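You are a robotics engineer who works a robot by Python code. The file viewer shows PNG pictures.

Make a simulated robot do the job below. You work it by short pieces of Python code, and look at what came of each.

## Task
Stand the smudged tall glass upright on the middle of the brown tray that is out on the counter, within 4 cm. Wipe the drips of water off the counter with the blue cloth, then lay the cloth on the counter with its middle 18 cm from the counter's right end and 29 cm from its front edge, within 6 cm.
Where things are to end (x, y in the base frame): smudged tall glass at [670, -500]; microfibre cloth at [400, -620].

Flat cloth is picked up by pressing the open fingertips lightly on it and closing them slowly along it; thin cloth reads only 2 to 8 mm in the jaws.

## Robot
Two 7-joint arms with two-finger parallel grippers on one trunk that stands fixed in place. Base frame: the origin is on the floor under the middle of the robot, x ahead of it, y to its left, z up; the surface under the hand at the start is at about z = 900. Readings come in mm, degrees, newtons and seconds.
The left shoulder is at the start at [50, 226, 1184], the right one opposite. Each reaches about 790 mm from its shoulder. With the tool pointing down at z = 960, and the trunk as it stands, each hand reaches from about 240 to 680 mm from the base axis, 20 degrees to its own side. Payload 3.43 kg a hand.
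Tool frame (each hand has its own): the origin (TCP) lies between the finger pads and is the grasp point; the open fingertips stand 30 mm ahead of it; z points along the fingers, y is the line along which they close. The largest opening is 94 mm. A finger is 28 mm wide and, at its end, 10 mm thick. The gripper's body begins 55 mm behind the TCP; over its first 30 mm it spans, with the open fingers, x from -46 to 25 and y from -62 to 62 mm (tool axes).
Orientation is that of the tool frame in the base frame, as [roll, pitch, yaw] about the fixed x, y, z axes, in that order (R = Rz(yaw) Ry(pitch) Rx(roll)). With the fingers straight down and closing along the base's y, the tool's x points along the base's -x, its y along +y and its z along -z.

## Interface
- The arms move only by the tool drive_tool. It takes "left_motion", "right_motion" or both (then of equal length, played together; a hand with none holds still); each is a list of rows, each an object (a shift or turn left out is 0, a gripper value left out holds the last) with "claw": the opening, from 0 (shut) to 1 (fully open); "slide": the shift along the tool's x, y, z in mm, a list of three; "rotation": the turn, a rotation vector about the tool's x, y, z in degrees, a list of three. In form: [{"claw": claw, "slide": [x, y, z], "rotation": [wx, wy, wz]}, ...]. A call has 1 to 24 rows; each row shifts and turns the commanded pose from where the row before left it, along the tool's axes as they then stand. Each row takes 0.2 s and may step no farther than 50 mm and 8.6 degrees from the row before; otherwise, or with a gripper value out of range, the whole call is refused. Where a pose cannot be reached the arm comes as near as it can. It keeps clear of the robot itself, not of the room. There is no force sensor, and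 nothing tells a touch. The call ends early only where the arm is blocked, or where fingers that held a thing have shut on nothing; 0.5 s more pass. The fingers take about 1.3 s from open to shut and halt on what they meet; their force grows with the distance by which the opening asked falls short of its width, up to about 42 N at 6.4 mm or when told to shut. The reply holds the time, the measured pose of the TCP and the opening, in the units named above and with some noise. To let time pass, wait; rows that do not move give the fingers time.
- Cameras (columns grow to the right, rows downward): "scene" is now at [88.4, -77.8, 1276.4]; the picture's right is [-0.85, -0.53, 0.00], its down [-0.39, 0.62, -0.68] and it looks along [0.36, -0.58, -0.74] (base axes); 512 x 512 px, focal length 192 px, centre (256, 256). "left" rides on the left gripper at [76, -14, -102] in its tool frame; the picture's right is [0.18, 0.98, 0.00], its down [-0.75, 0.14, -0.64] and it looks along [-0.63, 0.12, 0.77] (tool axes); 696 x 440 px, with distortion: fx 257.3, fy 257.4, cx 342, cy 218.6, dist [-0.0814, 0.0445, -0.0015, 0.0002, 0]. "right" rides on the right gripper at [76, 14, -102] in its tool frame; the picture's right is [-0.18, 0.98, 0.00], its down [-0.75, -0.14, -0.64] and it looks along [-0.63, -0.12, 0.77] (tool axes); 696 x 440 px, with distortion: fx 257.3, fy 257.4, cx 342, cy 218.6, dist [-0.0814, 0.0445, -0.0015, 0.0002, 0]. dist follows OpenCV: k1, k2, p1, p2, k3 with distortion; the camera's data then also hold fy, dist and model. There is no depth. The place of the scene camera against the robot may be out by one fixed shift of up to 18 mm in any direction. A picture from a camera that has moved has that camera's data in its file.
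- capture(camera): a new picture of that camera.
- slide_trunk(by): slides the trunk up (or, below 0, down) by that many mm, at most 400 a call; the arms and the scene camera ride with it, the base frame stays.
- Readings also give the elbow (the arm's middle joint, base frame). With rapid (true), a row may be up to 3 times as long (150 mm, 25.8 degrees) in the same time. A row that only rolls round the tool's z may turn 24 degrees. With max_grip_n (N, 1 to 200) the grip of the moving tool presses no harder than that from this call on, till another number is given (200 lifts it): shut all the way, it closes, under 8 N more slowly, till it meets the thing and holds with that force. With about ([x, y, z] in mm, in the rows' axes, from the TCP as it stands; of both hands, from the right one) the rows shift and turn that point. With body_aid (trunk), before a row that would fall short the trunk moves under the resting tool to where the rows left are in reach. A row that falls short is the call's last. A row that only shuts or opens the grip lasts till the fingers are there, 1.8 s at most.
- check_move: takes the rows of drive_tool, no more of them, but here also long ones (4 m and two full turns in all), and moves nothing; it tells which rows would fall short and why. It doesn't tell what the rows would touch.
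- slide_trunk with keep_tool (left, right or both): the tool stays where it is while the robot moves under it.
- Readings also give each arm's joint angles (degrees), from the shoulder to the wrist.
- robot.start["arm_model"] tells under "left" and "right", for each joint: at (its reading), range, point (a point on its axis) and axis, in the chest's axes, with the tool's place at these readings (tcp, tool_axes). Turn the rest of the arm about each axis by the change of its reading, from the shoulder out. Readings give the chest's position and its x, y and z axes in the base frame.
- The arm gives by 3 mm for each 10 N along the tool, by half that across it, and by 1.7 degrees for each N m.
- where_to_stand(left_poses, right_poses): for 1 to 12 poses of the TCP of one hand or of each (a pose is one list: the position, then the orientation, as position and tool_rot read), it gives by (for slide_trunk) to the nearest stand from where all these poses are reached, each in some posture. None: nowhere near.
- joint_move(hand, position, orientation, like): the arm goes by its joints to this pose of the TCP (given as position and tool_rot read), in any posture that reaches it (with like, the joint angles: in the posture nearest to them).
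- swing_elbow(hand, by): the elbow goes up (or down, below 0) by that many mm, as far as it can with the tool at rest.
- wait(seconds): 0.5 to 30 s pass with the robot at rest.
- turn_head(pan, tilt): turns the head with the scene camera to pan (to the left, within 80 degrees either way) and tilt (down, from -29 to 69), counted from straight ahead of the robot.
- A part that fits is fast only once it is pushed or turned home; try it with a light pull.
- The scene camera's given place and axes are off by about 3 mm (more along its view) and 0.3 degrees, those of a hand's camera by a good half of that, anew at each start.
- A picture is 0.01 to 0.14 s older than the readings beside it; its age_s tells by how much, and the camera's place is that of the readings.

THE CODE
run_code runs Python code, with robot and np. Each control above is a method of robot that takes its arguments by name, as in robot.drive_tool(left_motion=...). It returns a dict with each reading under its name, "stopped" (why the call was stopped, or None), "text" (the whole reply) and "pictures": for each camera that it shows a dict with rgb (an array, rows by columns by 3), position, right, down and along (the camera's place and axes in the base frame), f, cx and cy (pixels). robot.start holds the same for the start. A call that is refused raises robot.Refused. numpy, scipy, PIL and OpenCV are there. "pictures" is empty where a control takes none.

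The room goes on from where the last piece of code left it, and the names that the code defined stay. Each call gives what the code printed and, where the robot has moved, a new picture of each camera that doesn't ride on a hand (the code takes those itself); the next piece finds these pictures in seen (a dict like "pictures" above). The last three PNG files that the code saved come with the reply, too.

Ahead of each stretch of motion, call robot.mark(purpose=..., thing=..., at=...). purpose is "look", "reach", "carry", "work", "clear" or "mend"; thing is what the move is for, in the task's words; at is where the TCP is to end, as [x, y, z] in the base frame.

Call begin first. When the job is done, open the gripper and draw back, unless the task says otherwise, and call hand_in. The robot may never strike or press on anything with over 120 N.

Request:
begin()

```text
The code runs in /workdir/runs/start0.
t: 0.0
left_position: [346.7, 0.2, 1155.1]
left_tool_rot: [-179.9, 0.0, -180.0]
left_grip_width: 94.0
left_joint angles: [111.9, 16.0, -82.8, 102.3, -66.4, 97.8, -90.6]
left_elbow: [324.5, 288.4, 1297.6]
right_position: [241.3, -329.8, 1129.9]
right_tool_rot: [180.0, 0.1, -179.8]
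right_grip_width: 94.2
right_joint angles: [35.3, 101.4, -4.9, 136.8, -60.5, 103.3, -133.8]
right_elbow: [31.9, -524.6, 1243.6]
trunk travel left (down, up): [-211.0, 55.0]
chest position: [0.2, -0.3, 1183.4]
chest axes: [[1.0, 0.0, 0.0], [0.0, 1.0, 0.0], [0.0, 0.0, 1.0]]
head pan, tilt: [-58.1, 47.3]
at 0 s; pictures: scene
```

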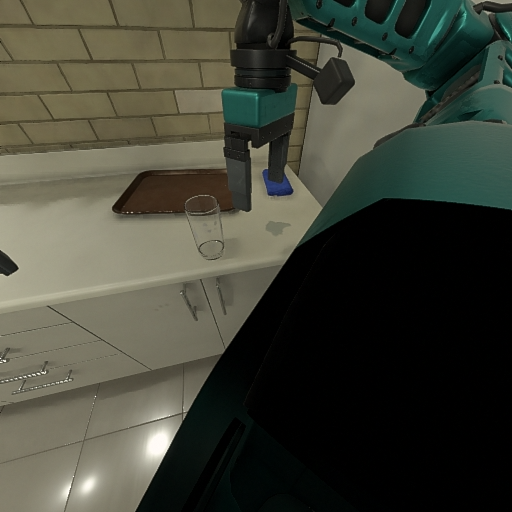

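```python
from PIL import Image
import cv2, json
print(robot.start.keys())
print({k:v for k,v in robot.start.items() if k not in('pictures','text')})
def save(p,name,s=2,crop=None):
    im=Image.fromarray(p['rgb'].astype(np.uint8))
    if crop: im=im.crop(crop)
    im=im.resize((int(im.width*s),int(im.height*s)),Image.LANCZOS); im.save(name)
P={}
for c in ['scene','left','right']:
    r=robot.capture(camera=c); P[c]=r['pictures'][c]
    print(c,{k:v for k,v in P[c].items() if k!='rgb'})
    save(P[c],c+'0.png',2)
```

```text
dict_keys(['stopped', 'text', 't', 'left_position', 'left_tool_rot', 'left_grip_width', 'left_joint angles', 'left_elbow', 'right_position', 'right_tool_rot', 'right_grip_width', 'right_joint angles', 'right_elbow', 'trunk travel left (down, up)', 'chest position', 'chest axes', 'head pan, tilt', 'pictures', 'arm_model'])
{'stopped': None, 't': 0.0, 'left_position': [346.7, 0.2, 1155.1], 'left_tool_rot': [-179.9, 0.0, -180.0], 'left_grip_width': 94.0, 'left_joint angles': [111.9, 16.0, -82.8, 102.3, -66.4, 97.8, -90.6], 'left_elbow': [324.5, 288.4, 1297.6], 'right_position': [241.3, -329.8, 1129.9], 'right_tool_rot': [180.0, 0.1, -179.8], 'right_grip_width': 94.2, 'right_joint angles': [35.3, 101.4, -4.9, 136.8, -60.5, 103.3, -133.8], 'right_elbow': [31.9, -524.6, 1243.6], 'trunk travel left (down, up)': [-211.0, 55.0], 'chest position': [0.2, -0.3, 1183.4], 'chest axes': [[1.0, 0.0, 0.0], [0.0, 1.0, 0.0], [0.0, 0.0, 1.0]], 'head pan, tilt': [-58.1, 47.3], 'arm_model': {'left': {'at': [111.91, 15.97, -82.83, 102.32, -66.39, 97.77, -90.61], 'range': [[-66.0, 170.0], [-23.0, 147.0], [-147.0, 147.0], [2.0, 144.0], [-164.0, 164.0], [-115.0, 115.0], [-172.0, 172.0]], 'point': [[50.0, 161.2, 0.0], [50.0, 225.6, 0.0], [131.3, 250.7, 32.7], [325.1, 290.1, 113.3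], [344.5, 198.2, 134.1], [346.9, 0.2, 161.3], [346.9, 0.2, 106.3]], 'axis': [[0.0, -1.0, 0.0], [-0.3731, 0.0, 0.9278], [-0.892, -0.2752, -0.3587], [0.402, -0.12, -0.9077], [-0.0117, 0.9906, -0.1362], [0.9999, 0.0118, 0.0001], [-0.0001, 0.0009, 1.0]], 'slides': [False, False, False, False, False, False, False], 'tcp': [346.9, 0.0, -28.7], 'tool_axes': [[-1.0, -0.0012, -0.0001], [-0.0012, 1.0, -0.0009], [0.0001, -0.0009, -1.0]]}, 'right': {'at': [35.31, 101.36, -4.95, 136.8, -60.49, 103.28, -133.8], 'range': [[-66.0, 170.0], [-23.0, 147.0], [-147.0, 147.0], [2.0, 144.0], [-164.0, 164.0], [-115.0, 115.0], [-172.0, 172.0]], 'point': [[50.0, -161.2, 0.0], [50.0, -225.6, 0.0], [39.6, -315.0, 14.6], [32.7, -523.8, 59.0], [107.0, -471.3, 90.2], [241.5, -330.8, 136.1], [241.5, -330.8, 81.1]], 'axis': [[0.0, -1.0, 0.0], [-0.8161, 0.0, -0.5779], [-0.1138, -0.9804, 0.1607], [-0.4941, 0.1962, 0.847], [0.673, 0.703, 0.2298], [-0.7224, 0.6915, 0.0001], [0.0, 0.0001, -1.0]], 'slides': [False, False, False, False, False, False, False], 'tcp': [241.5, -330.8, -53.9], 'tool_axes': [[-1.0, -0.0009, 0.0], [-0.0009, 1.0, 0.0001], [0.0, 0.0001, -1.0]]}}}
scene {'position': array([  88.4,  -77.8, 1276.4]), 'right': array([-0.8493, -0.5279,  0.    ]), 'down': array([-0.3881,  0.6243, -0.678 ]), 'along': array([ 0.3579, -0.5758, -0.7351]), 'f': 192.3, 'cx': 256.0, 'cy': 256.0, 'age_s': 0.018}
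left {'position': array([ 269.5,  -13.4, 1258.2]), 'right': array([-0.1861,  0.9826, -0.0012]), 'down': array([0.7531, 0.1434, 0.642 ]), 'along': array([ 0.6309,  0.1186, -0.7667]), 'f': 257.3, 'cx': 342.0, 'cy': 218.6, 'fy': 257.4, 'dist': array([-0.0814,  0.0445, -0.0015,  0.0002,  0.    ]), 'model': 'radial', 'age_s': 0.051}
right {'position': array([ 165.4, -316.3, 1231.6]), 'right': array([ 1.823e-01,  9.833e-01, -5.000e-04]), 'down': array([ 0.7547, -0.1396,  0.641 ]), 'along': array([ 0.6301, -0.1172, -0.7676]), 'f': 257.3, 'cx': 342.0, 'cy': 218.6, 'fy': 257.4, 'dist': array([-0.0814,  0.0445, -0.0015,  0.0002,  0.    ]), 'model': 'radial', 'age_s': 0.033}
at 0 s; pictures: scene0.png, left0.png, right0.png
```

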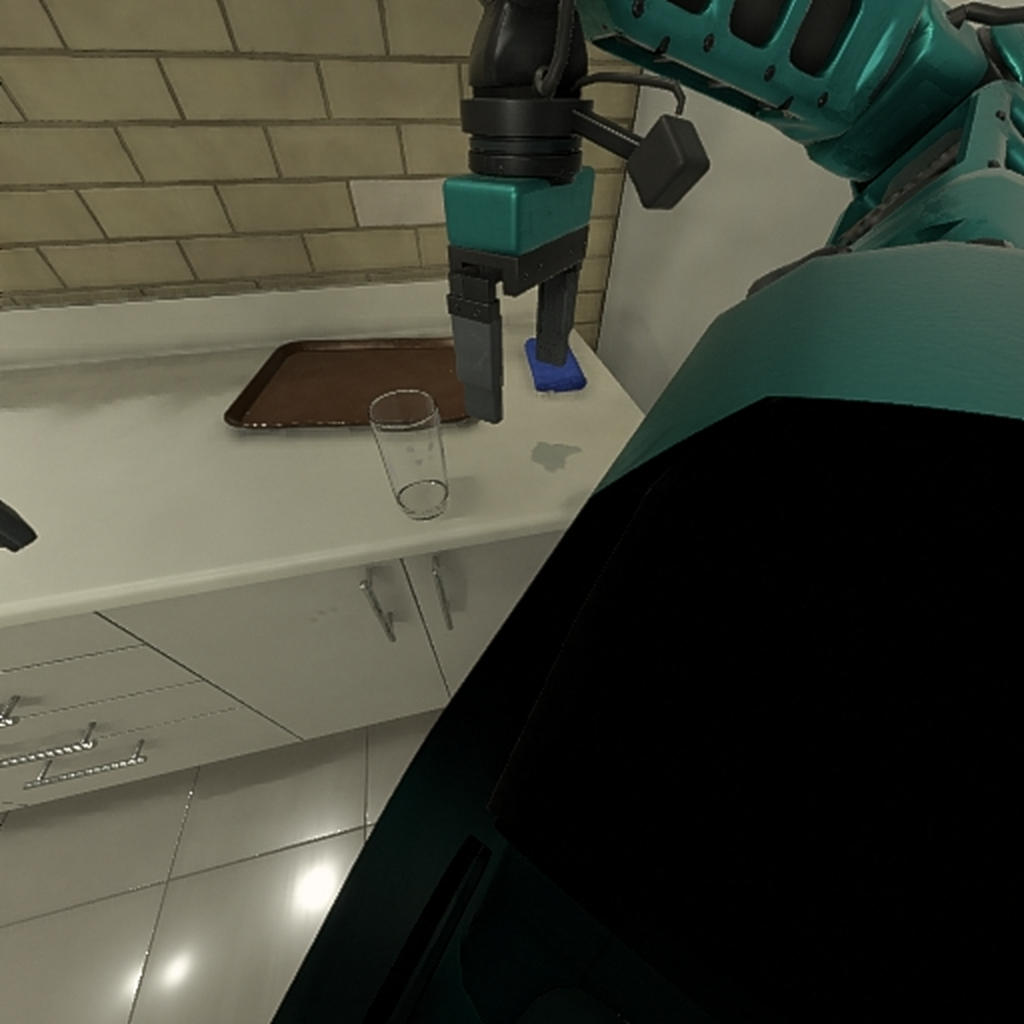

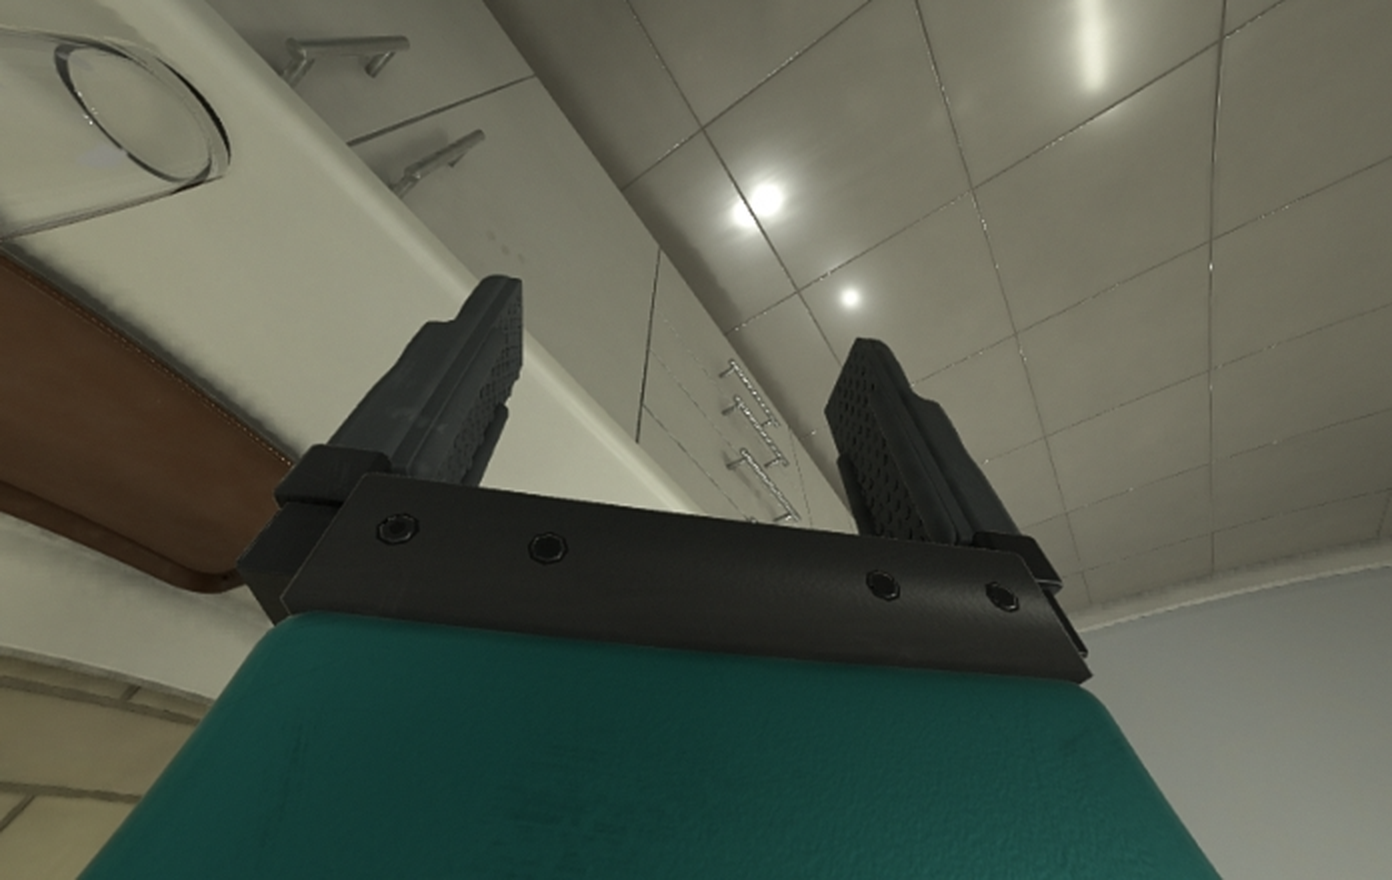

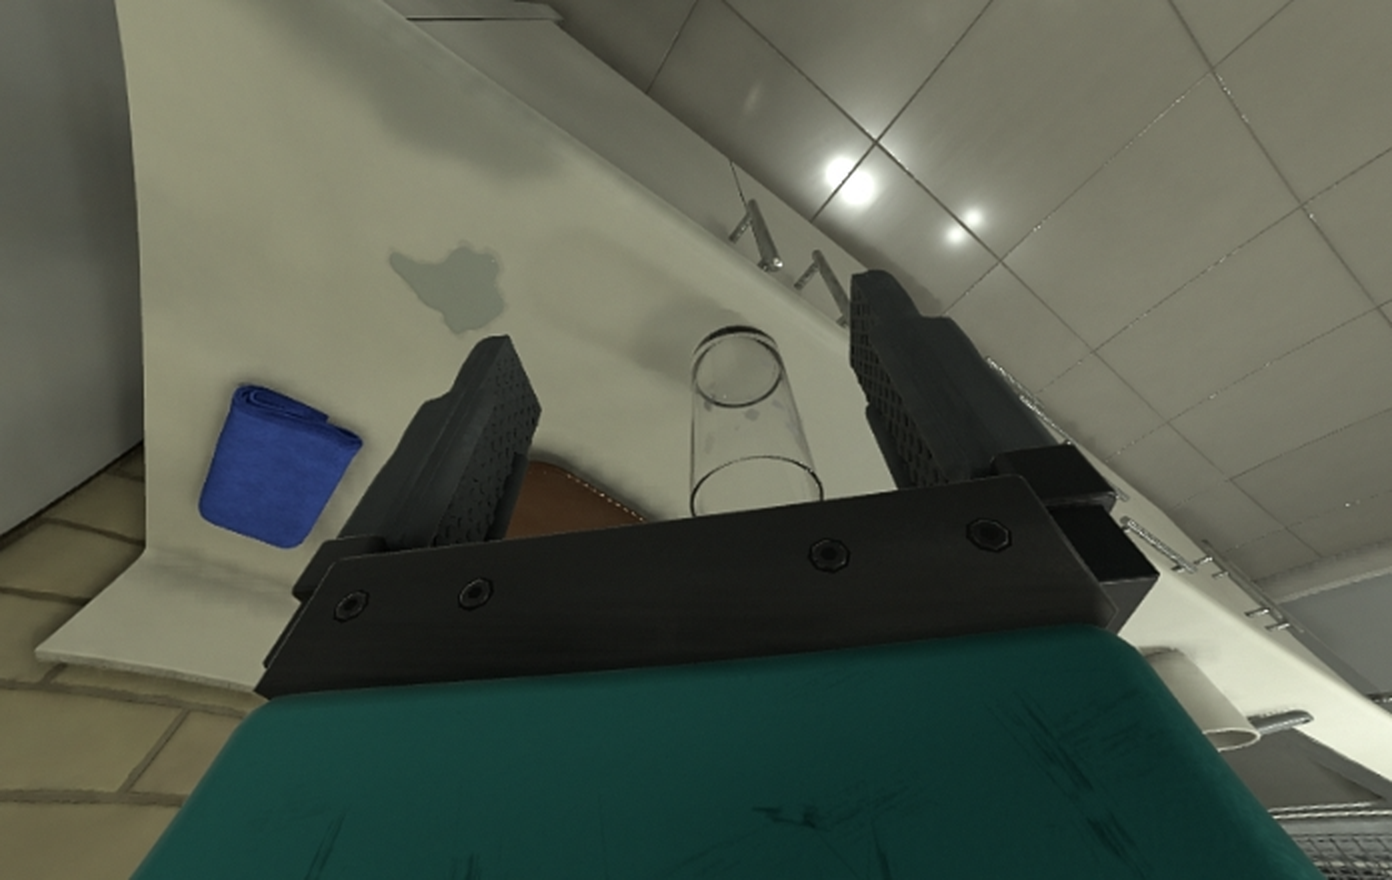

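```python
from scipy.spatial.transform import Rotation as Rot
from PIL import ImageDraw
def Kd(p):
    K=np.array([[p['f'],0,p['cx']],[0,p.get('fy',p['f']),p['cy']],[0,0,1.]])
    return K,np.array(p.get('dist',np.zeros(5)),float)
def ray(p,u,v):
    K,d=Kd(p)
    xy=cv2.undistortPointsIter(np.array([[[u,v]]],float),K,d,None,None,(cv2.TERM_CRITERIA_COUNT|cv2.TERM_CRITERIA_EPS,100,1e-9))[0,0]
    r=p['right']*xy[0]+p['down']*xy[1]+p['along']; return r/np.linalg.norm(r)
def onz(p,u,v,z=900):
    r=ray(p,u,v); return p['position']+r*(z-p['position'][2])/r[2]
def proj(p,X):
    X=np.atleast_2d(X).astype(float)-p['position']
    c=np.stack([X@p['right'],X@p['down'],X@p['along']],-1)
    K,d=Kd(p)
    x=c[:,0]/c[:,2];y=c[:,1]/c[:,2];r2=x*x+y*y
    k=1+d[0]*r2+d[1]*r2**2+d[4]*r2**3
    xd=x*k+2*d[2]*x*y+d[3]*(r2+2*x*x); yd=y*k+d[2]*(r2+2*y*y)+2*d[3]*x*y
    uv=np.stack([K[0,0]*xd+K[0,2],K[1,1]*yd+K[1,2]],-1)
    uv[c[:,2]<=1]=-1000
    return uv
def tri(obs):
    A=np.zeros((3,3));b=np.zeros(3)
    for p,u,v in obs:
        r=ray(p,u,v);M=np.eye(3)-np.outer(r,r);A+=M;b+=M@p['position']
    X=np.linalg.solve(A,b)
    return X,[np.linalg.norm(np.cross(X-p['position'],ray(p,u,v))) for p,u,v in obs]
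def ortho(p,name,z=900,xr=(0,900),yr=(-900,0),s=1.2,grid=100,pts=()):
    # up = +x , left=+y
    H=int((xr[1]-xr[0])*s);W=int((yr[1]-yr[0])*s)
    xs=xr[1]-np.arange(H)/s; ys=yr[1]-np.arange(W)/s
    X,Y=np.meshgrid(xs,ys,indexing='ij')
    uv=proj(p,np.stack([X.ravel(),Y.ravel(),np.full(X.size,z)],-1)).reshape(H,W,2).astype(np.float32)
    out=cv2.remap(p['rgb'].astype(np.uint8),uv[...,0],uv[...,1],cv2.INTER_CUBIC)
    im=Image.fromarray(out);d=ImageDraw.Draw(im,'RGBA')
    for x in range(int(np.ceil(xr[0]/grid))*grid,xr[1]+1,grid):
        r=(xr[1]-x)*s; d.line([(0,r),(W,r)],fill=(255,0,0,70)); d.text((2,r+1),str(x),fill=(255,255,0,255))
    for y in range(int(np.ceil(yr[0]/grid))*grid,yr[1]+1,grid):
        c=(yr[1]-y)*s; d.line([(c,0),(c,H)],fill=(255,0,0,70)); d.text((c+2,12),str(y),fill=(255,255,0,255))
    for q in pts:
        r=(xr[1]-q[0])*s;c=(yr[1]-q[1])*s; d.ellipse([c-3,r-3,c+3,r+3],outline=(0,255,0,255))
    im.save(name); return out
ortho(P['scene'],'o1.png',pts=[(670,-500),(400,-620)],xr=(-100,1000),yr=(-1000,100),s=1)
ortho(P['right'],'o2.png',pts=[(670,-500),(400,-620)],xr=(-100,1000),yr=(-1000,100),s=1)
save(P['scene'],'z.png',6,(100,150,320,280))
```

```text
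at 0 s; pictures: o1.png, o2.png, z.png
```

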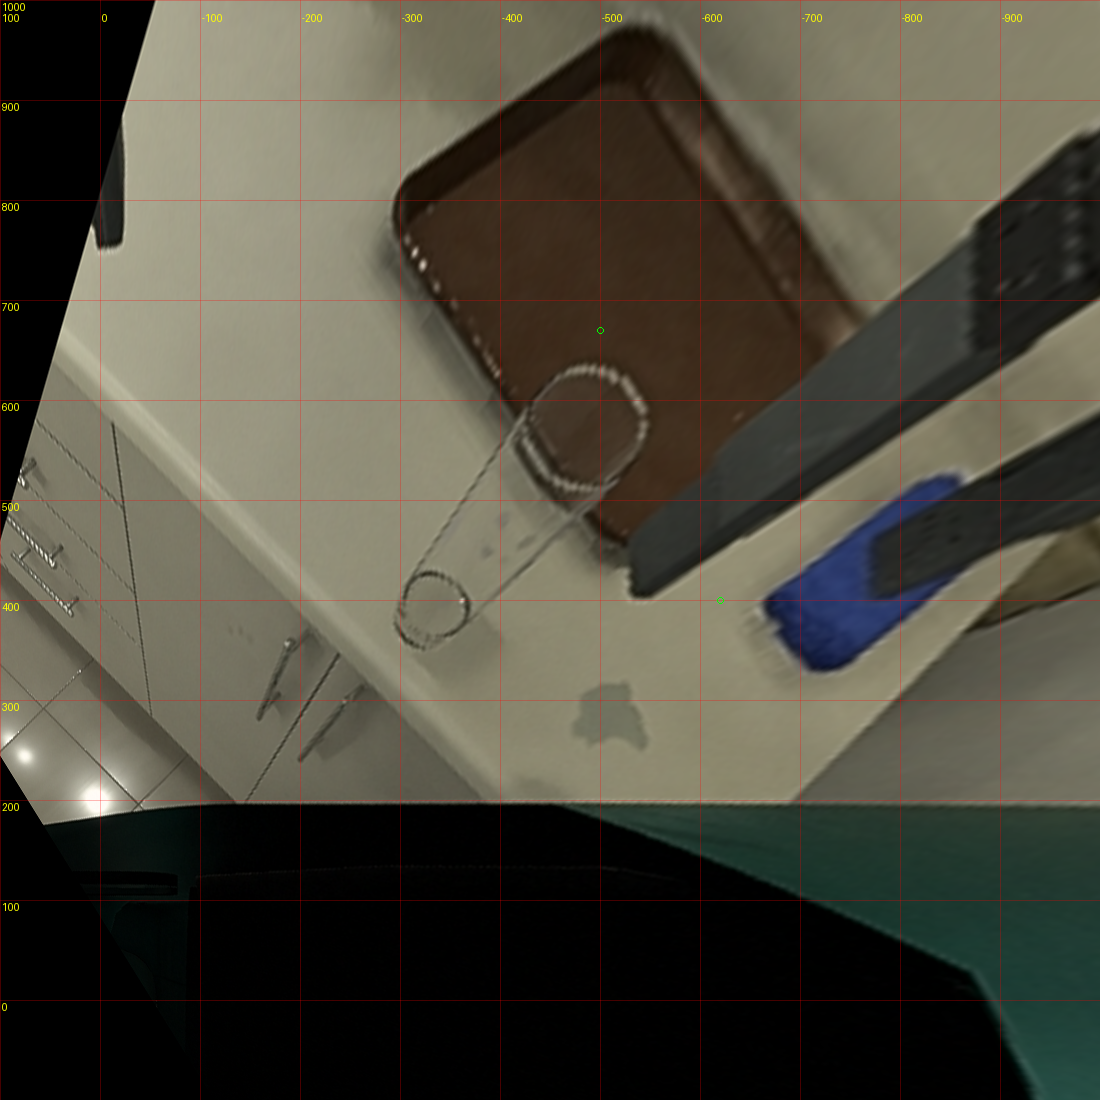

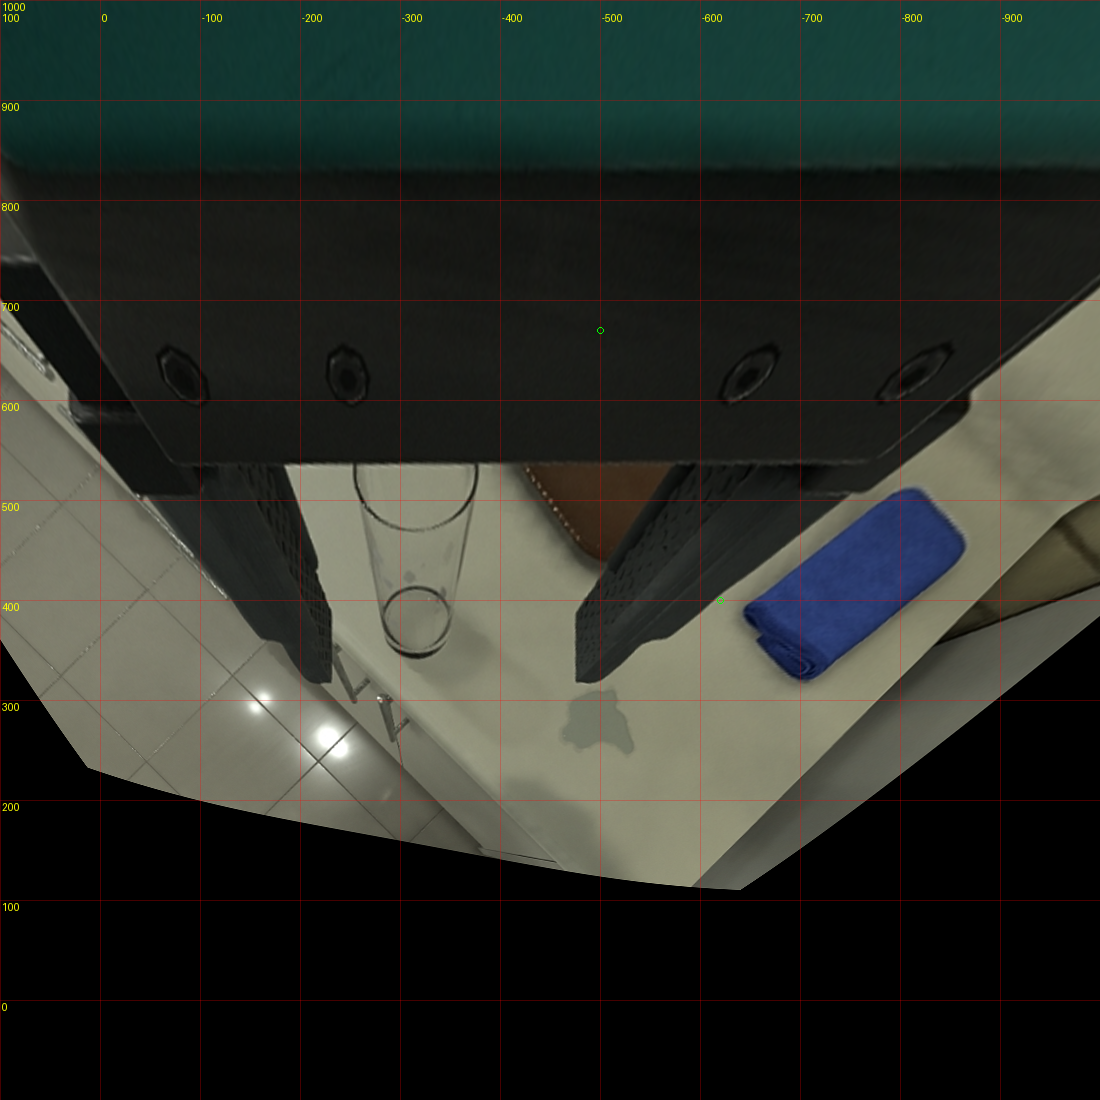

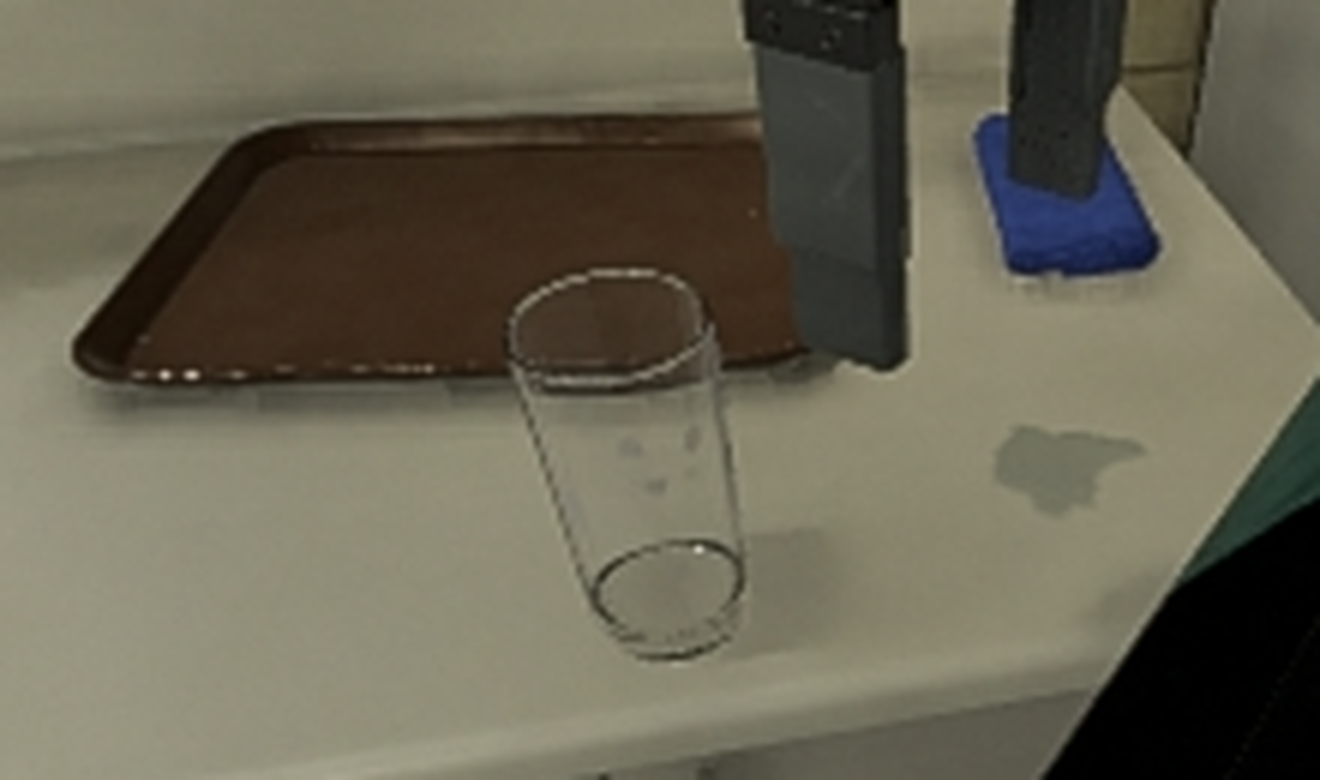

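```python
save(P['right'],'a.png',8,(320,90,450,270))
save(P['left'],'b.png',5,(0,0,260,140))
save(P['right'],'c.png',7,(80,105,270,290))
```

```text
at 0 s; pictures: a.png, b.png, c.png
```

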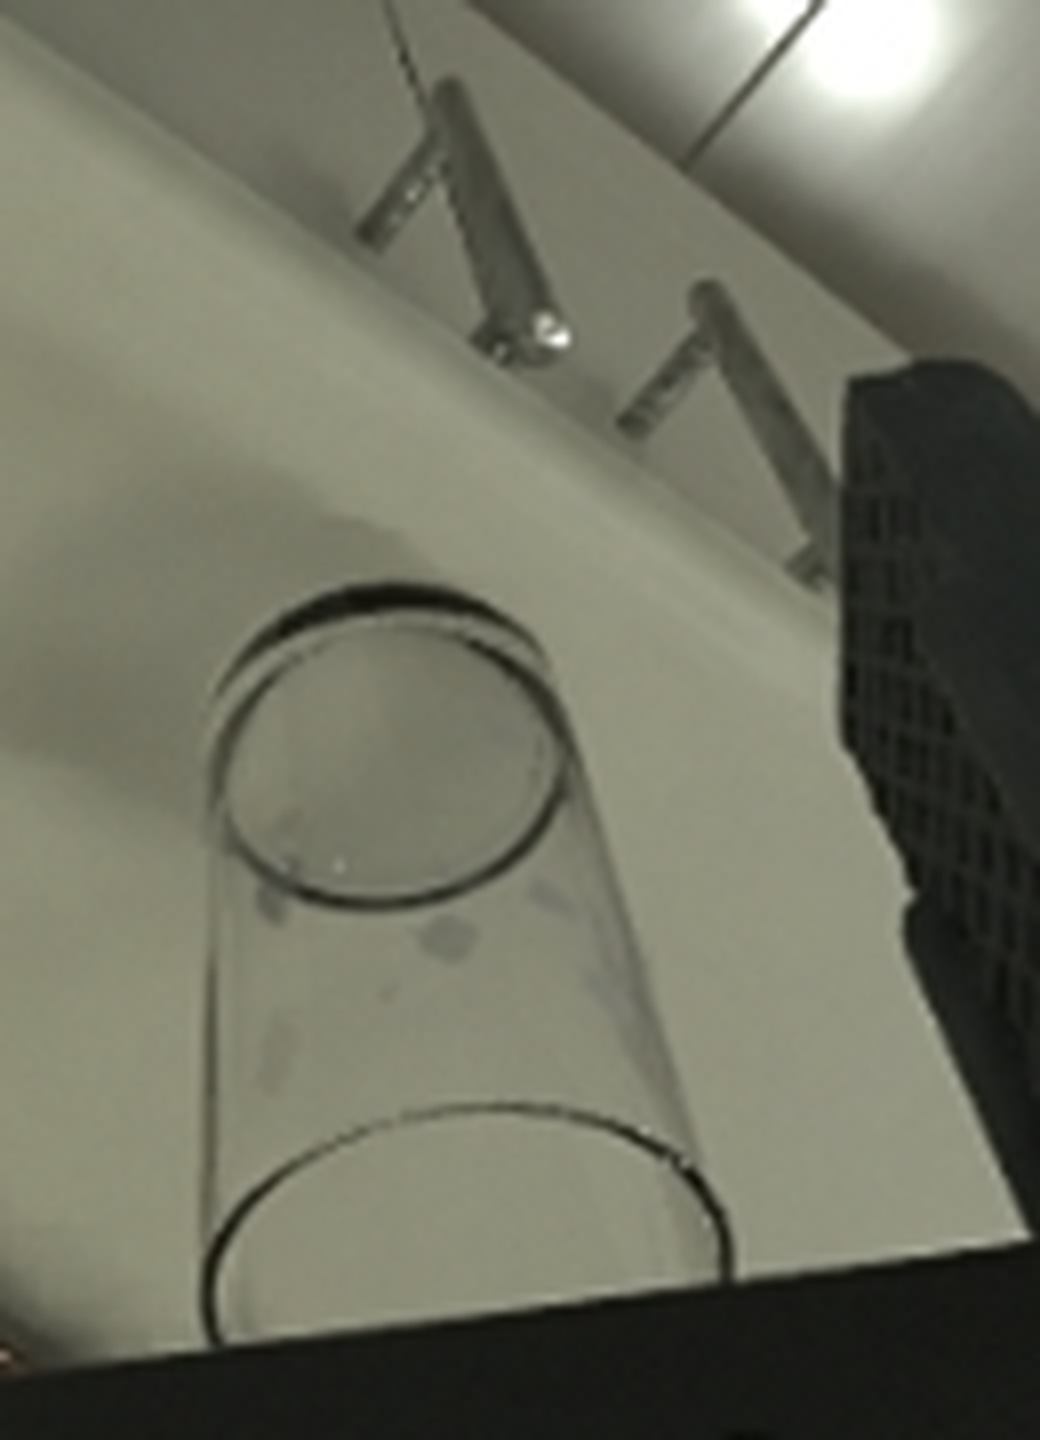

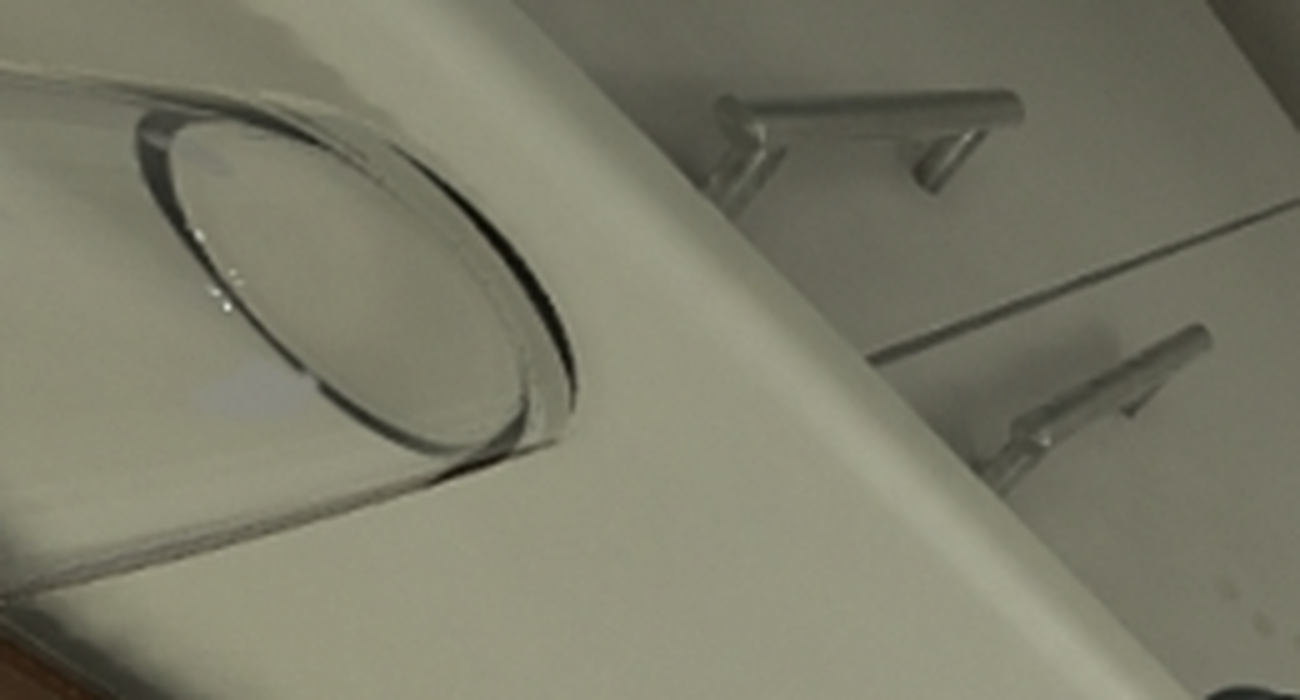

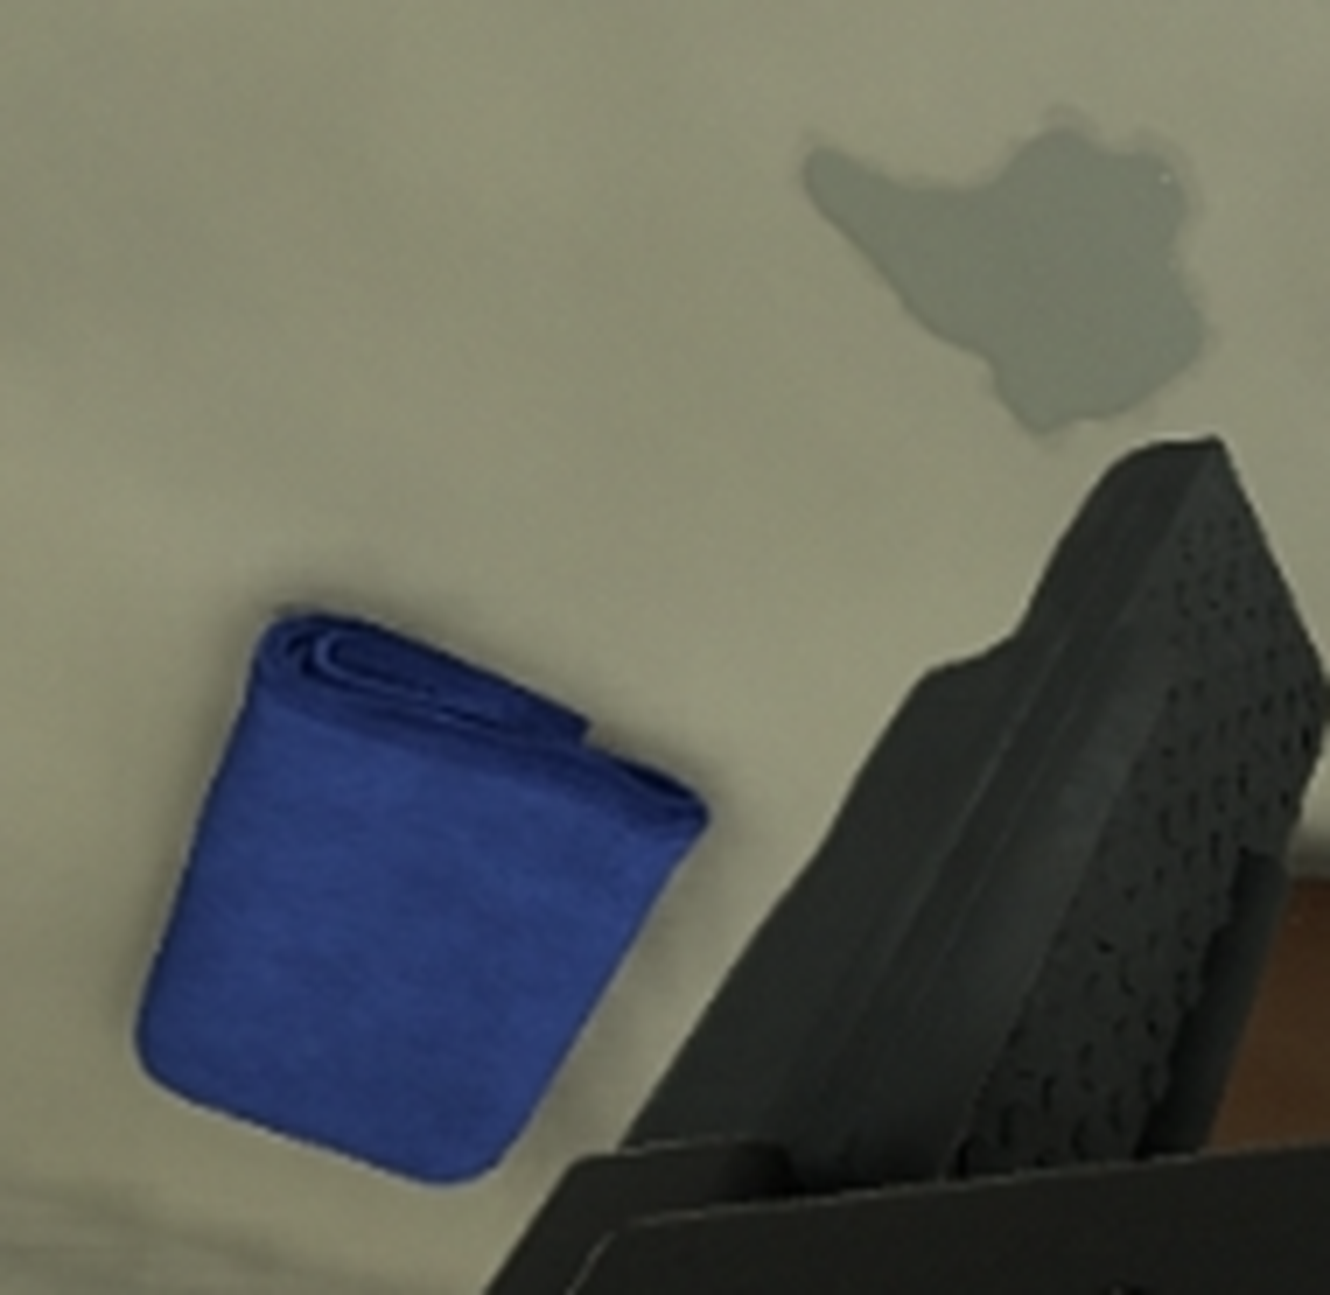

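```python
from scipy.optimize import least_squares
def cz(pts,s,o): return [((u+.5)/s-.5+o[0],(v+.5)/s-.5+o[1]) for u,v in pts]
Rb=cz([(222,685),(260,635),(320,597),(390,581),(460,592),(515,622),(545,660)],8,(320,90))
Ri=cz([(222,800),(255,870),(320,902),(400,906),(480,880),(545,815),(565,750),(530,680),(470,638),(270,680),(232,740)],8,(320,90))
Rr=cz([(215,1335),(207,1290),(235,1220),(300,1160),(400,1118),(500,1106),(600,1122),(680,1165),(722,1220),(728,1270)],8,(320,90))
Lb=cz([(400,148),(470,200),(530,265),(568,335),(578,390)],5,(0,0))
Li=cz([(150,150),(175,220),(240,310),(330,395),(420,448),(480,450),(522,410),(300,138),(220,110)],5,(0,0))
Sr=cz([(510,335),(530,300),(580,277),(630,271),(680,285),(707,320),(690,350),(640,375),(580,383),(530,372)],6,(100,150))
Si=cz([(595,595),(620,560),(690,541),(735,555),(743,585)],6,(100,150))
Sb=cz([(630,652),(670,660),(710,650)],6,(100,150))
# points
ptsR=cz([(450,80),(706,285)],8,(320,90)); ptsL=cz([(1020,107),(1208,335)],5,(0,0))
ptsS=cz([(451,628),(393,640)],2,(0,0))
H=[]
for a,b in zip(ptsR,ptsL):
    X,e=tri([(P['right'],*a),(P['left'],*b)]);print(X,e);H.append(X)
pudR=cz([(808,155),(1040,432)],7,(80,105)); pudS=cz([(1145,449),(1022,425)],6,(100,150))
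def res(q):
    x,y,z0,r0,z1,r1,z2,r2=q[:8]
    S=dict(P['scene']);S['position']=P['scene']['position']+q[8:11]
    o=[]
    for p,pts,z,r in [(P['right'],Rb,z0,r0),(P['right'],Ri,z1,r1),(P['right'],Rr,z2,r2),(P['left'],Lb,z0,r0),(P['left'],Li,z1,r1),(S,Sr,z2,r2),(S,Si,z1,r1),(S,Sb,z0,r0)]:
        for u,v in pts: o.append(np.linalg.norm(onz(p,u,v,z)[:2]-[x,y])-r)
    for X,uv in zip(H,ptsS): o+=list(proj(S,X)[0]-uv)
    for a,b in zip(pudR,pudS): o+=list(.4*(onz(P['right'],*a,z0)-onz(S,*b,z0))[:2])
    return np.array(o)
f=least_squares(res,[376,-316,900,31,910,31,1040,35,0,0,0]);print(f.x.round(1),np.abs(f.fun).max(),f.fun.std())
for z in (900,910,920,930):
    print(z,[onz(P['right'],*uv,z)[:2].round() for uv in cz([(270,610),(590,718),(710,815),(250,690),(135,1060),(490,1190)],7,(80,105))])
```

```text
[ 332.76125129 -273.42032773  644.9390173 ] [np.float64(2.5674735157044886), np.float64(2.5674735157044974)]
[ 400.06863995 -206.26987548  645.85739003] [np.float64(1.1470662139700516), np.float64(1.1470662139699856)]
[ 375.  -315.8  900.7   33.3  911.4   30.8 1041.6   35.2   -1.3    4.1
  -10.6] 2.127250491965775 0.8102340720082483
900 [array([ 318., -709.]), array([ 359., -655.]), array([ 392., -643.]), array([ 337., -731.]), array([ 446., -863.]), array([ 517., -802.])]
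910 [array([ 313., -697.]), array([ 354., -645.]), array([ 385., -634.]), array([ 332., -719.]), array([ 437., -847.]), array([ 506., -787.])]
920 [array([ 309., -686.]), array([ 348., -634.]), array([ 379., -624.]), array([ 327., -706.]), array([ 429., -830.]), array([ 496., -773.])]
930 [array([ 304., -674.]), array([ 342., -624.]), array([ 372., -614.]), array([ 321., -694.]), array([ 421., -814.]), array([ 485., -758.])]
at 0 s; pictures: none, as the robot has not moved
```

```python
SH=f.x[8:11].copy()
def fix(p):
    q=dict(p);q['position']=p['position']+SH;return q
S=fix(P['scene'])
ortho(S,'o1.png',z=920,pts=[(670,-500),(400,-620)],xr=(200,1000),yr=(-1000,-200),s=1.3)
# counter end & front edge
e=[onz(P['right'],u/2,v/2,900.7) for u,v in [(118,10),(134,180),(143,350),(146,545)]];print(np.round(e))
d=(e[-1]-e[0])[:2];d/=np.linalg.norm(d);print('depth dir',d,np.degrees(np.arctan2(d[1],d[0])))
n=np.array([d[1],-d[0]]);print('n',n,'end',n@e[0][:2],'back',d@e[-1][:2],'target',n@[400,-620],d@[400,-620])
back=d@e[-1][:2]+20
for p,uvs in [(S,[(299,172),(319,45)]),(P['right'],[(70,222),(2,268)])]:
    for uv in uvs:
        r=ray(p,*uv);t=(back-d@p['position'][:2])/(d@r[:2]);X=p['position']+t*r;print(X.round(),n@X[:2])
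AM=robot.start['arm_model']['right']
def fk(q,chest=np.array([0.2,-0.3,1183.4])):
    R=np.eye(3);t=np.zeros(3);pts=[]
    for i in range(7):
        p=np.array(AM['point'][i]);a=np.array(AM['axis'][i]);a=a/np.linalg.norm(a)
        pts.append(R@p+t+chest)
        Ri=Rot.from_rotvec(a*np.radians(q[i]-AM['at'][i])).as_matrix()
        t=t+R@(p-Ri@p);R=R@Ri
    return R@np.array(AM['tcp'])+t+chest,R@np.array(AM['tool_axes']).T,pts
print(fk(robot.start['right_joint angles'])[:2])
R0=np.diag([-1.,1,-1])
def ori(th,psi,roll=0): return Rot.from_euler('z',psi,degrees=True).as_matrix()@Rot.from_euler('y',-th,degrees=True).as_matrix()@R0@Rot.from_euler('z',roll,degrees=True).as_matrix()
def pose(p,R): return [float(x) for x in list(p)+list(Rot.from_matrix(R).as_euler('xyz',degrees=True))]
for th in (30,35,40,45):
  for psi in (0,15):
    r=robot.where_to_stand(right_poses=[pose([375,-316,1012],ori(th,psi)),pose([670,-500,1016],ori(th,-22)),pose([670,-500,1060],ori(th,-22))]);print(th,psi,r['text'][:200])
for th in (0,10,15,20,25):
    r=robot.where_to_stand(right_poses=[pose([405,-735,933],ori(th,-52))]);print(th,r['text'][:200])
```

```text
[[ 117. -592.  901.]
 [ 179. -656.  901.]
 [ 279. -754.  901.]
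 [ 481. -956.  901.]]
depth dir [ 0.70694174 -0.70727178] -45.01337140007041
n [-0.70727178 -0.70694174] end 335.8573851373515 back 1016.3300749254277 target 155.39516619144914 721.2852017921426
[  425. -1041.   827.] 435.239230601659
[  427. -1038.  1272.] 431.8320917769075
[  431. -1034.   777.] 426.46147367099195
[  431. -1035.   913.] 426.5540100160316
(array([ 241.68635539, -331.25657006, 1129.70091127]), array([[-1.00000007e+00, -5.96584419e-04,  5.62142501e-04],
       [-5.97111976e-04,  9.99999791e-01, -9.38931189e-04],
       [-5.61492226e-04, -9.39266916e-04, -9.99999406e-01]]))
30 0 by: None
30 15 by: None
35 0 by: None
35 15 by: None
40 0 by: 0.0
40 15 by: 0.0
45 0 by: None
45 15 by: 0.0
0 by: None
10 by: None
15 by: None
20 by: 0.0
25 by: -100.0
at 0 s; pictures: scene, o1.png
```

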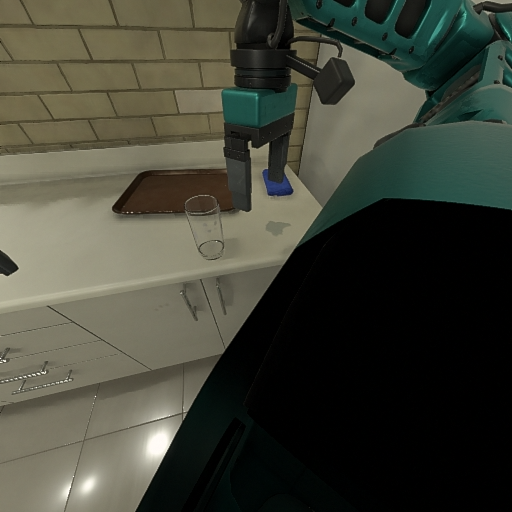

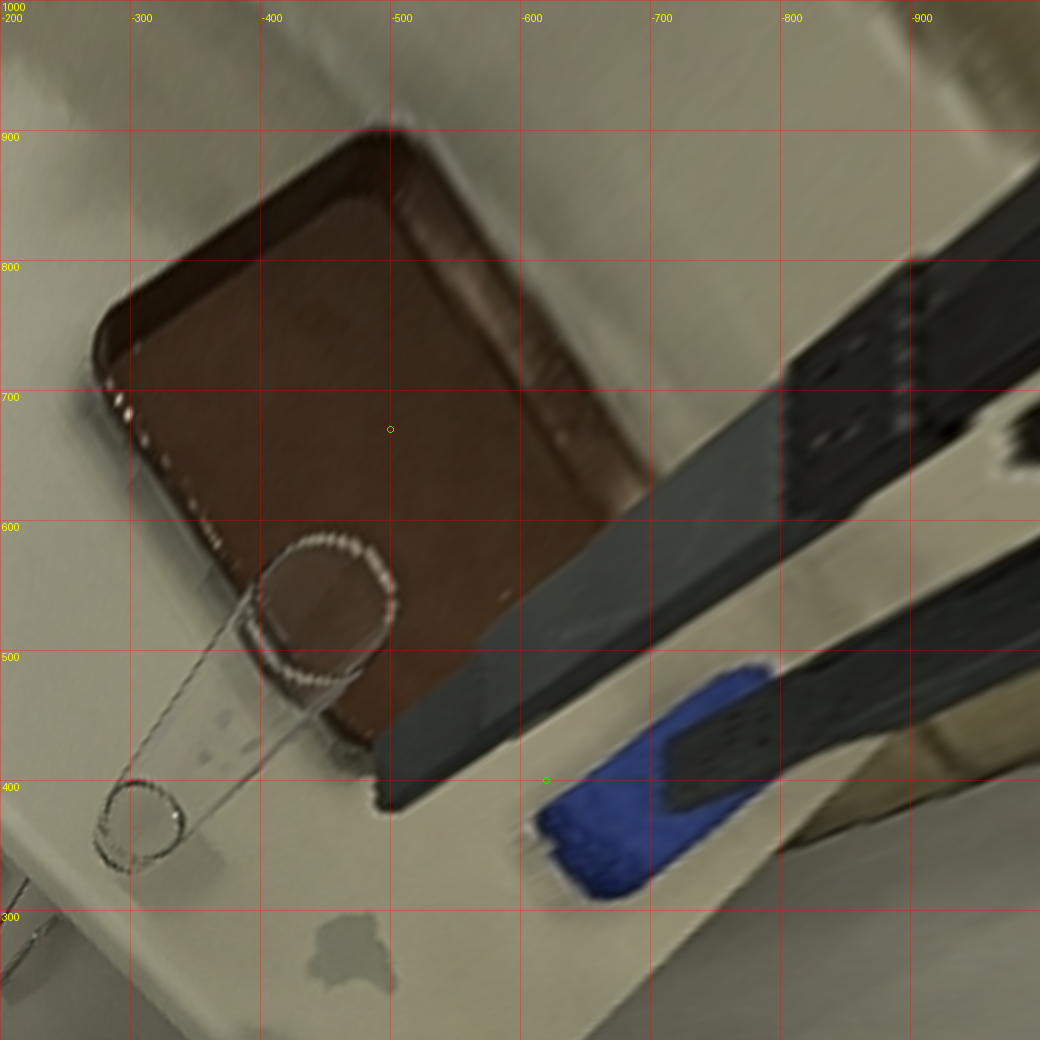

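```python
from scipy.interpolate import PchipInterpolator, CubicSpline
def cur(r): return np.array(r['right_position'],float),Rot.from_euler('xyz',r['right_tool_rot'],degrees=True).as_matrix()
CMD=list(cur(robot.start)); STATE=np.array([241.3,-329.8,1129.9,0,0,0.])
def torows(poses,start=None,claws=None):
    p,R=start or CMD;rows=[]
    for i,(p2,R2) in enumerate(poses):
        row={'slide':[float(x) for x in R.T@(p2-p)],'rotation':[float(x) for x in Rot.from_matrix(R.T@R2).as_rotvec(degrees=True)]}
        if claws is not None and claws[i] is not None: row['claw']=float(claws[i])
        rows.append(row);p,R=p2,R2
    return rows
def path(wps,n,ease=0.6):
    # wps rows: x,y,z,tilt,yaw,roll
    W=np.array(wps,float);dW=np.diff(W,axis=0)
    L=np.r_[0,np.cumsum(np.sqrt((dW[:,:3]**2).sum(1)+16*(dW[:,3:]**2).sum(1))**0.75)];L/=L[-1]
    fI=PchipInterpolator(L,W);u=np.arange(1,n+1)/n
    s=(1-ease)*u+ease*(0.5-0.5*np.cos(np.pi*u))
    return fI(s)
def toposes(st): return [(np.array(s[:3],float),ori(*s[3:])) for s in st]
def stat(rows): return max(np.linalg.norm(r['slide']) for r in rows).round(1),max(np.linalg.norm(r['rotation']) for r in rows).round(1)
def show(r):
    p,R=cur(r)
    print('t',r['t'],'stopped',r['stopped'],'pos',p,'err',(p-CMD[0]).round(1),'rot err',Rot.from_matrix(R@CMD[1].T).as_rotvec(degrees=True).round(1),'grip',r['right_grip_width'])
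    print(' q',r['right_joint angles'],'elbow',r['right_elbow'],'n',round(n@r['right_elbow'][:2]),'chest',r['chest position'])
def go(st,claws=None,**kw):
    global STATE,LAST
    ps=toposes(st);r=robot.drive_tool(right_motion=torows(ps,claws=claws),**kw)
    CMD[0],CMD[1]=ps[-1];STATE=np.array(st[-1],float);LAST=r;show(r);return r
A=path([STATE,[358,-317.8,1082,42,6,0]],8)
B=path([A[-1],[375,-316,1012,42,6,0]],4)
C=path([B[-1],[392,-324,1062,42,4,0],[655,-491,1058,42,-22,0],[670,-500,1015,42,-23,0]],12)
rows=torows(toposes(np.vstack([A,B,C])));print(stat(rows))
print(robot.check_move(right_motion=rows)['text'])
```

```text
(np.float64(67.1), np.float64(7.0))
right hand would fall short: row 6, 7, 8, 9, 10 (row 6: joint 4 at its end (1 is at the shoulder); short by 8.0 mm and 3.0 degrees; another posture of the arm reaches the last pose; with body_aid the robot looks for a place from which the rows are in reach)
at 0 s; pictures: scene
```

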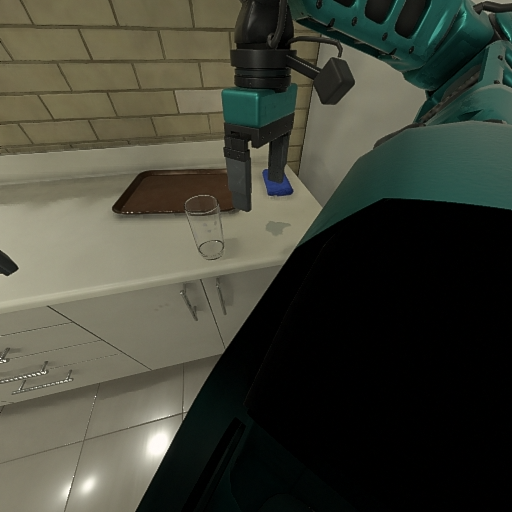

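```python
A=path([STATE,[370,-317,1082,41,12,0]],8)
B=path([A[-1],[375,-316,1012,41,12,0]],4)
C=path([B[-1],[392,-324,1060,41,9,0],[655,-491,1056,41,-22,0],[670,-500,1015,41,-23,0]],12)
rows=torows(toposes(np.vstack([A,B,C])));print(stat(rows[:12]))
r=robot.check_move(right_motion=rows);print(r['text'],r.keys())
sh=np.array([50,-226,1183.4])
for s in np.vstack([A,B,C]):
    w=s[:3]-190*ori(*s[3:])[:,2];v=w-sh;D=np.linalg.norm(v);v/=D
    a=(305**2-296**2+D*D)/(2*D);rad=np.sqrt(305**2-a*a);nd=n@v[:2]
    print(s.round(),round(D),'max elbow n',round(n@sh[:2]+a*nd+rad*np.sqrt(1-nd*nd)))
```

```text
(np.float64(22.7), np.float64(7.0))
every row is in reach dict_keys(['stopped', 'text', 'every row is in reach', 'pictures'])
[ 2.510e+02 -3.290e+02  1.126e+03  3.000e+00  1.000e+00  0.000e+00] 254 max elbow n 355
[ 265. -327. 1121.    8.    2.    0.] 250 max elbow n 355
[ 284. -326. 1114.   14.    4.    0.] 244 max elbow n 357
[ 306. -323. 1106.   20.    6.    0.] 239 max elbow n 358
[ 327. -321. 1098.   27.    8.    0.] 234 max elbow n 360
[ 346. -319. 1091.   33.   10.    0.] 232 max elbow n 361
[ 361. -318. 1085.   38.   11.    0.] 233 max elbow n 361
[ 370. -317. 1082.   41.   12.    0.] 234 max elbow n 361
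[ 371. -317. 1069.   41.   12.    0.] 233 max elbow n 360
[ 372. -316. 1047.   41.   12.    0.] 232 max elbow n 359
[ 374. -316. 1025.   41.   12.    0.] 234 max elbow n 358
[ 375. -316. 1012.   41.   12.    0.] 235 max elbow n 357
[ 378. -317. 1028.   41.   11.    0.] 236 max elbow n 355
[ 384. -320. 1050.   41.   10.    0.] 241 max elbow n 352
[ 395. -325. 1060.   41.    9.    0.] 252 max elbow n 345
[ 420. -340. 1060.   41.    5.    0.] 277 max elbow n 332
[ 464. -368. 1060.   41.   -0.    0.] 322 max elbow n 309
[ 518. -403. 1059.   41.   -7.    0.] 381 max elbow n 276
[ 574. -439. 1059.   41.  -13.    0.] 443 max elbow n 235
[ 619. -468. 1058.   41.  -19.    0.] 495 max elbow n 194
[ 648. -487. 1057.   41.  -21.    0.] 528 max elbow n 162
[ 661. -494. 1050.   41.  -22.    0.] 543 max elbow n 146
[ 667. -498. 1030.   41.  -23.    0.] 550 max elbow n 137
[ 670. -500. 1015.   41.  -23.    0.] 554 max elbow n 133
at 0 s; pictures: scene
```

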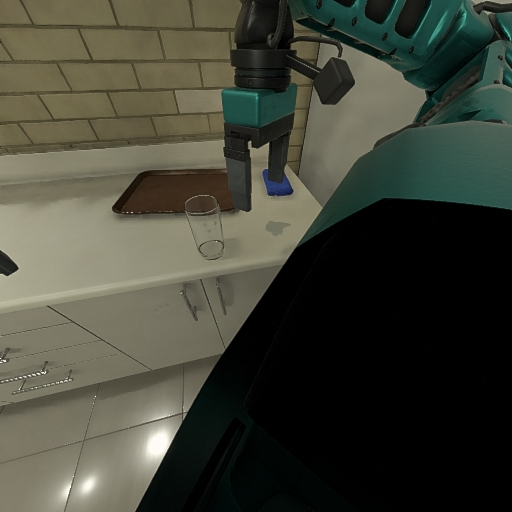

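```python
robot.mark(purpose='reach',thing='smudged tall glass',at=[375,-316,1012])
r=go(A)
P1=robot.capture(camera='right')['pictures']['right']
def circ(c,z,r,k=40): a=np.linspace(0,2*np.pi,k,endpoint=False);return np.stack([c[0]+r*np.cos(a),c[1]+r*np.sin(a),np.full(k,z)],-1)
def over(p,X,name,s=2,crop=None):
    im=Image.fromarray(p['rgb'].astype(np.uint8));o=(0,0)
    if crop: im=im.crop(crop);o=crop[:2]
    im=im.resize((int(im.width*s),int(im.height*s)),Image.LANCZOS);d_=ImageDraw.Draw(im)
    for u,v in proj(p,X):
        u=(u-o[0]+.5)*s-.5;v=(v-o[1]+.5)*s-.5;d_.ellipse([u-1.5,v-1.5,u+1.5,v+1.5],fill=(255,0,0))
    im.save(name)
G=np.vstack([circ((375,-315.8),900.7,33.3),circ((375,-315.8),1041.6,35.2)])
over(P1,G,'a.png')
```

```text
t 2.0 stopped None pos [ 370.5 -319.1 1082.2] err [ 0.5 -2.1  0.2] rot err [-0.1 -0.   0. ] grip 94.2
 q [43.6, 105.3, -38.2, 141.6, -102.3, 50.8, -141.5] elbow [15.6, -523.2, 1245.3] n 359 chest [0.3, -0.4, 1183.7]
at 2 s; pictures: scene, a.png
```

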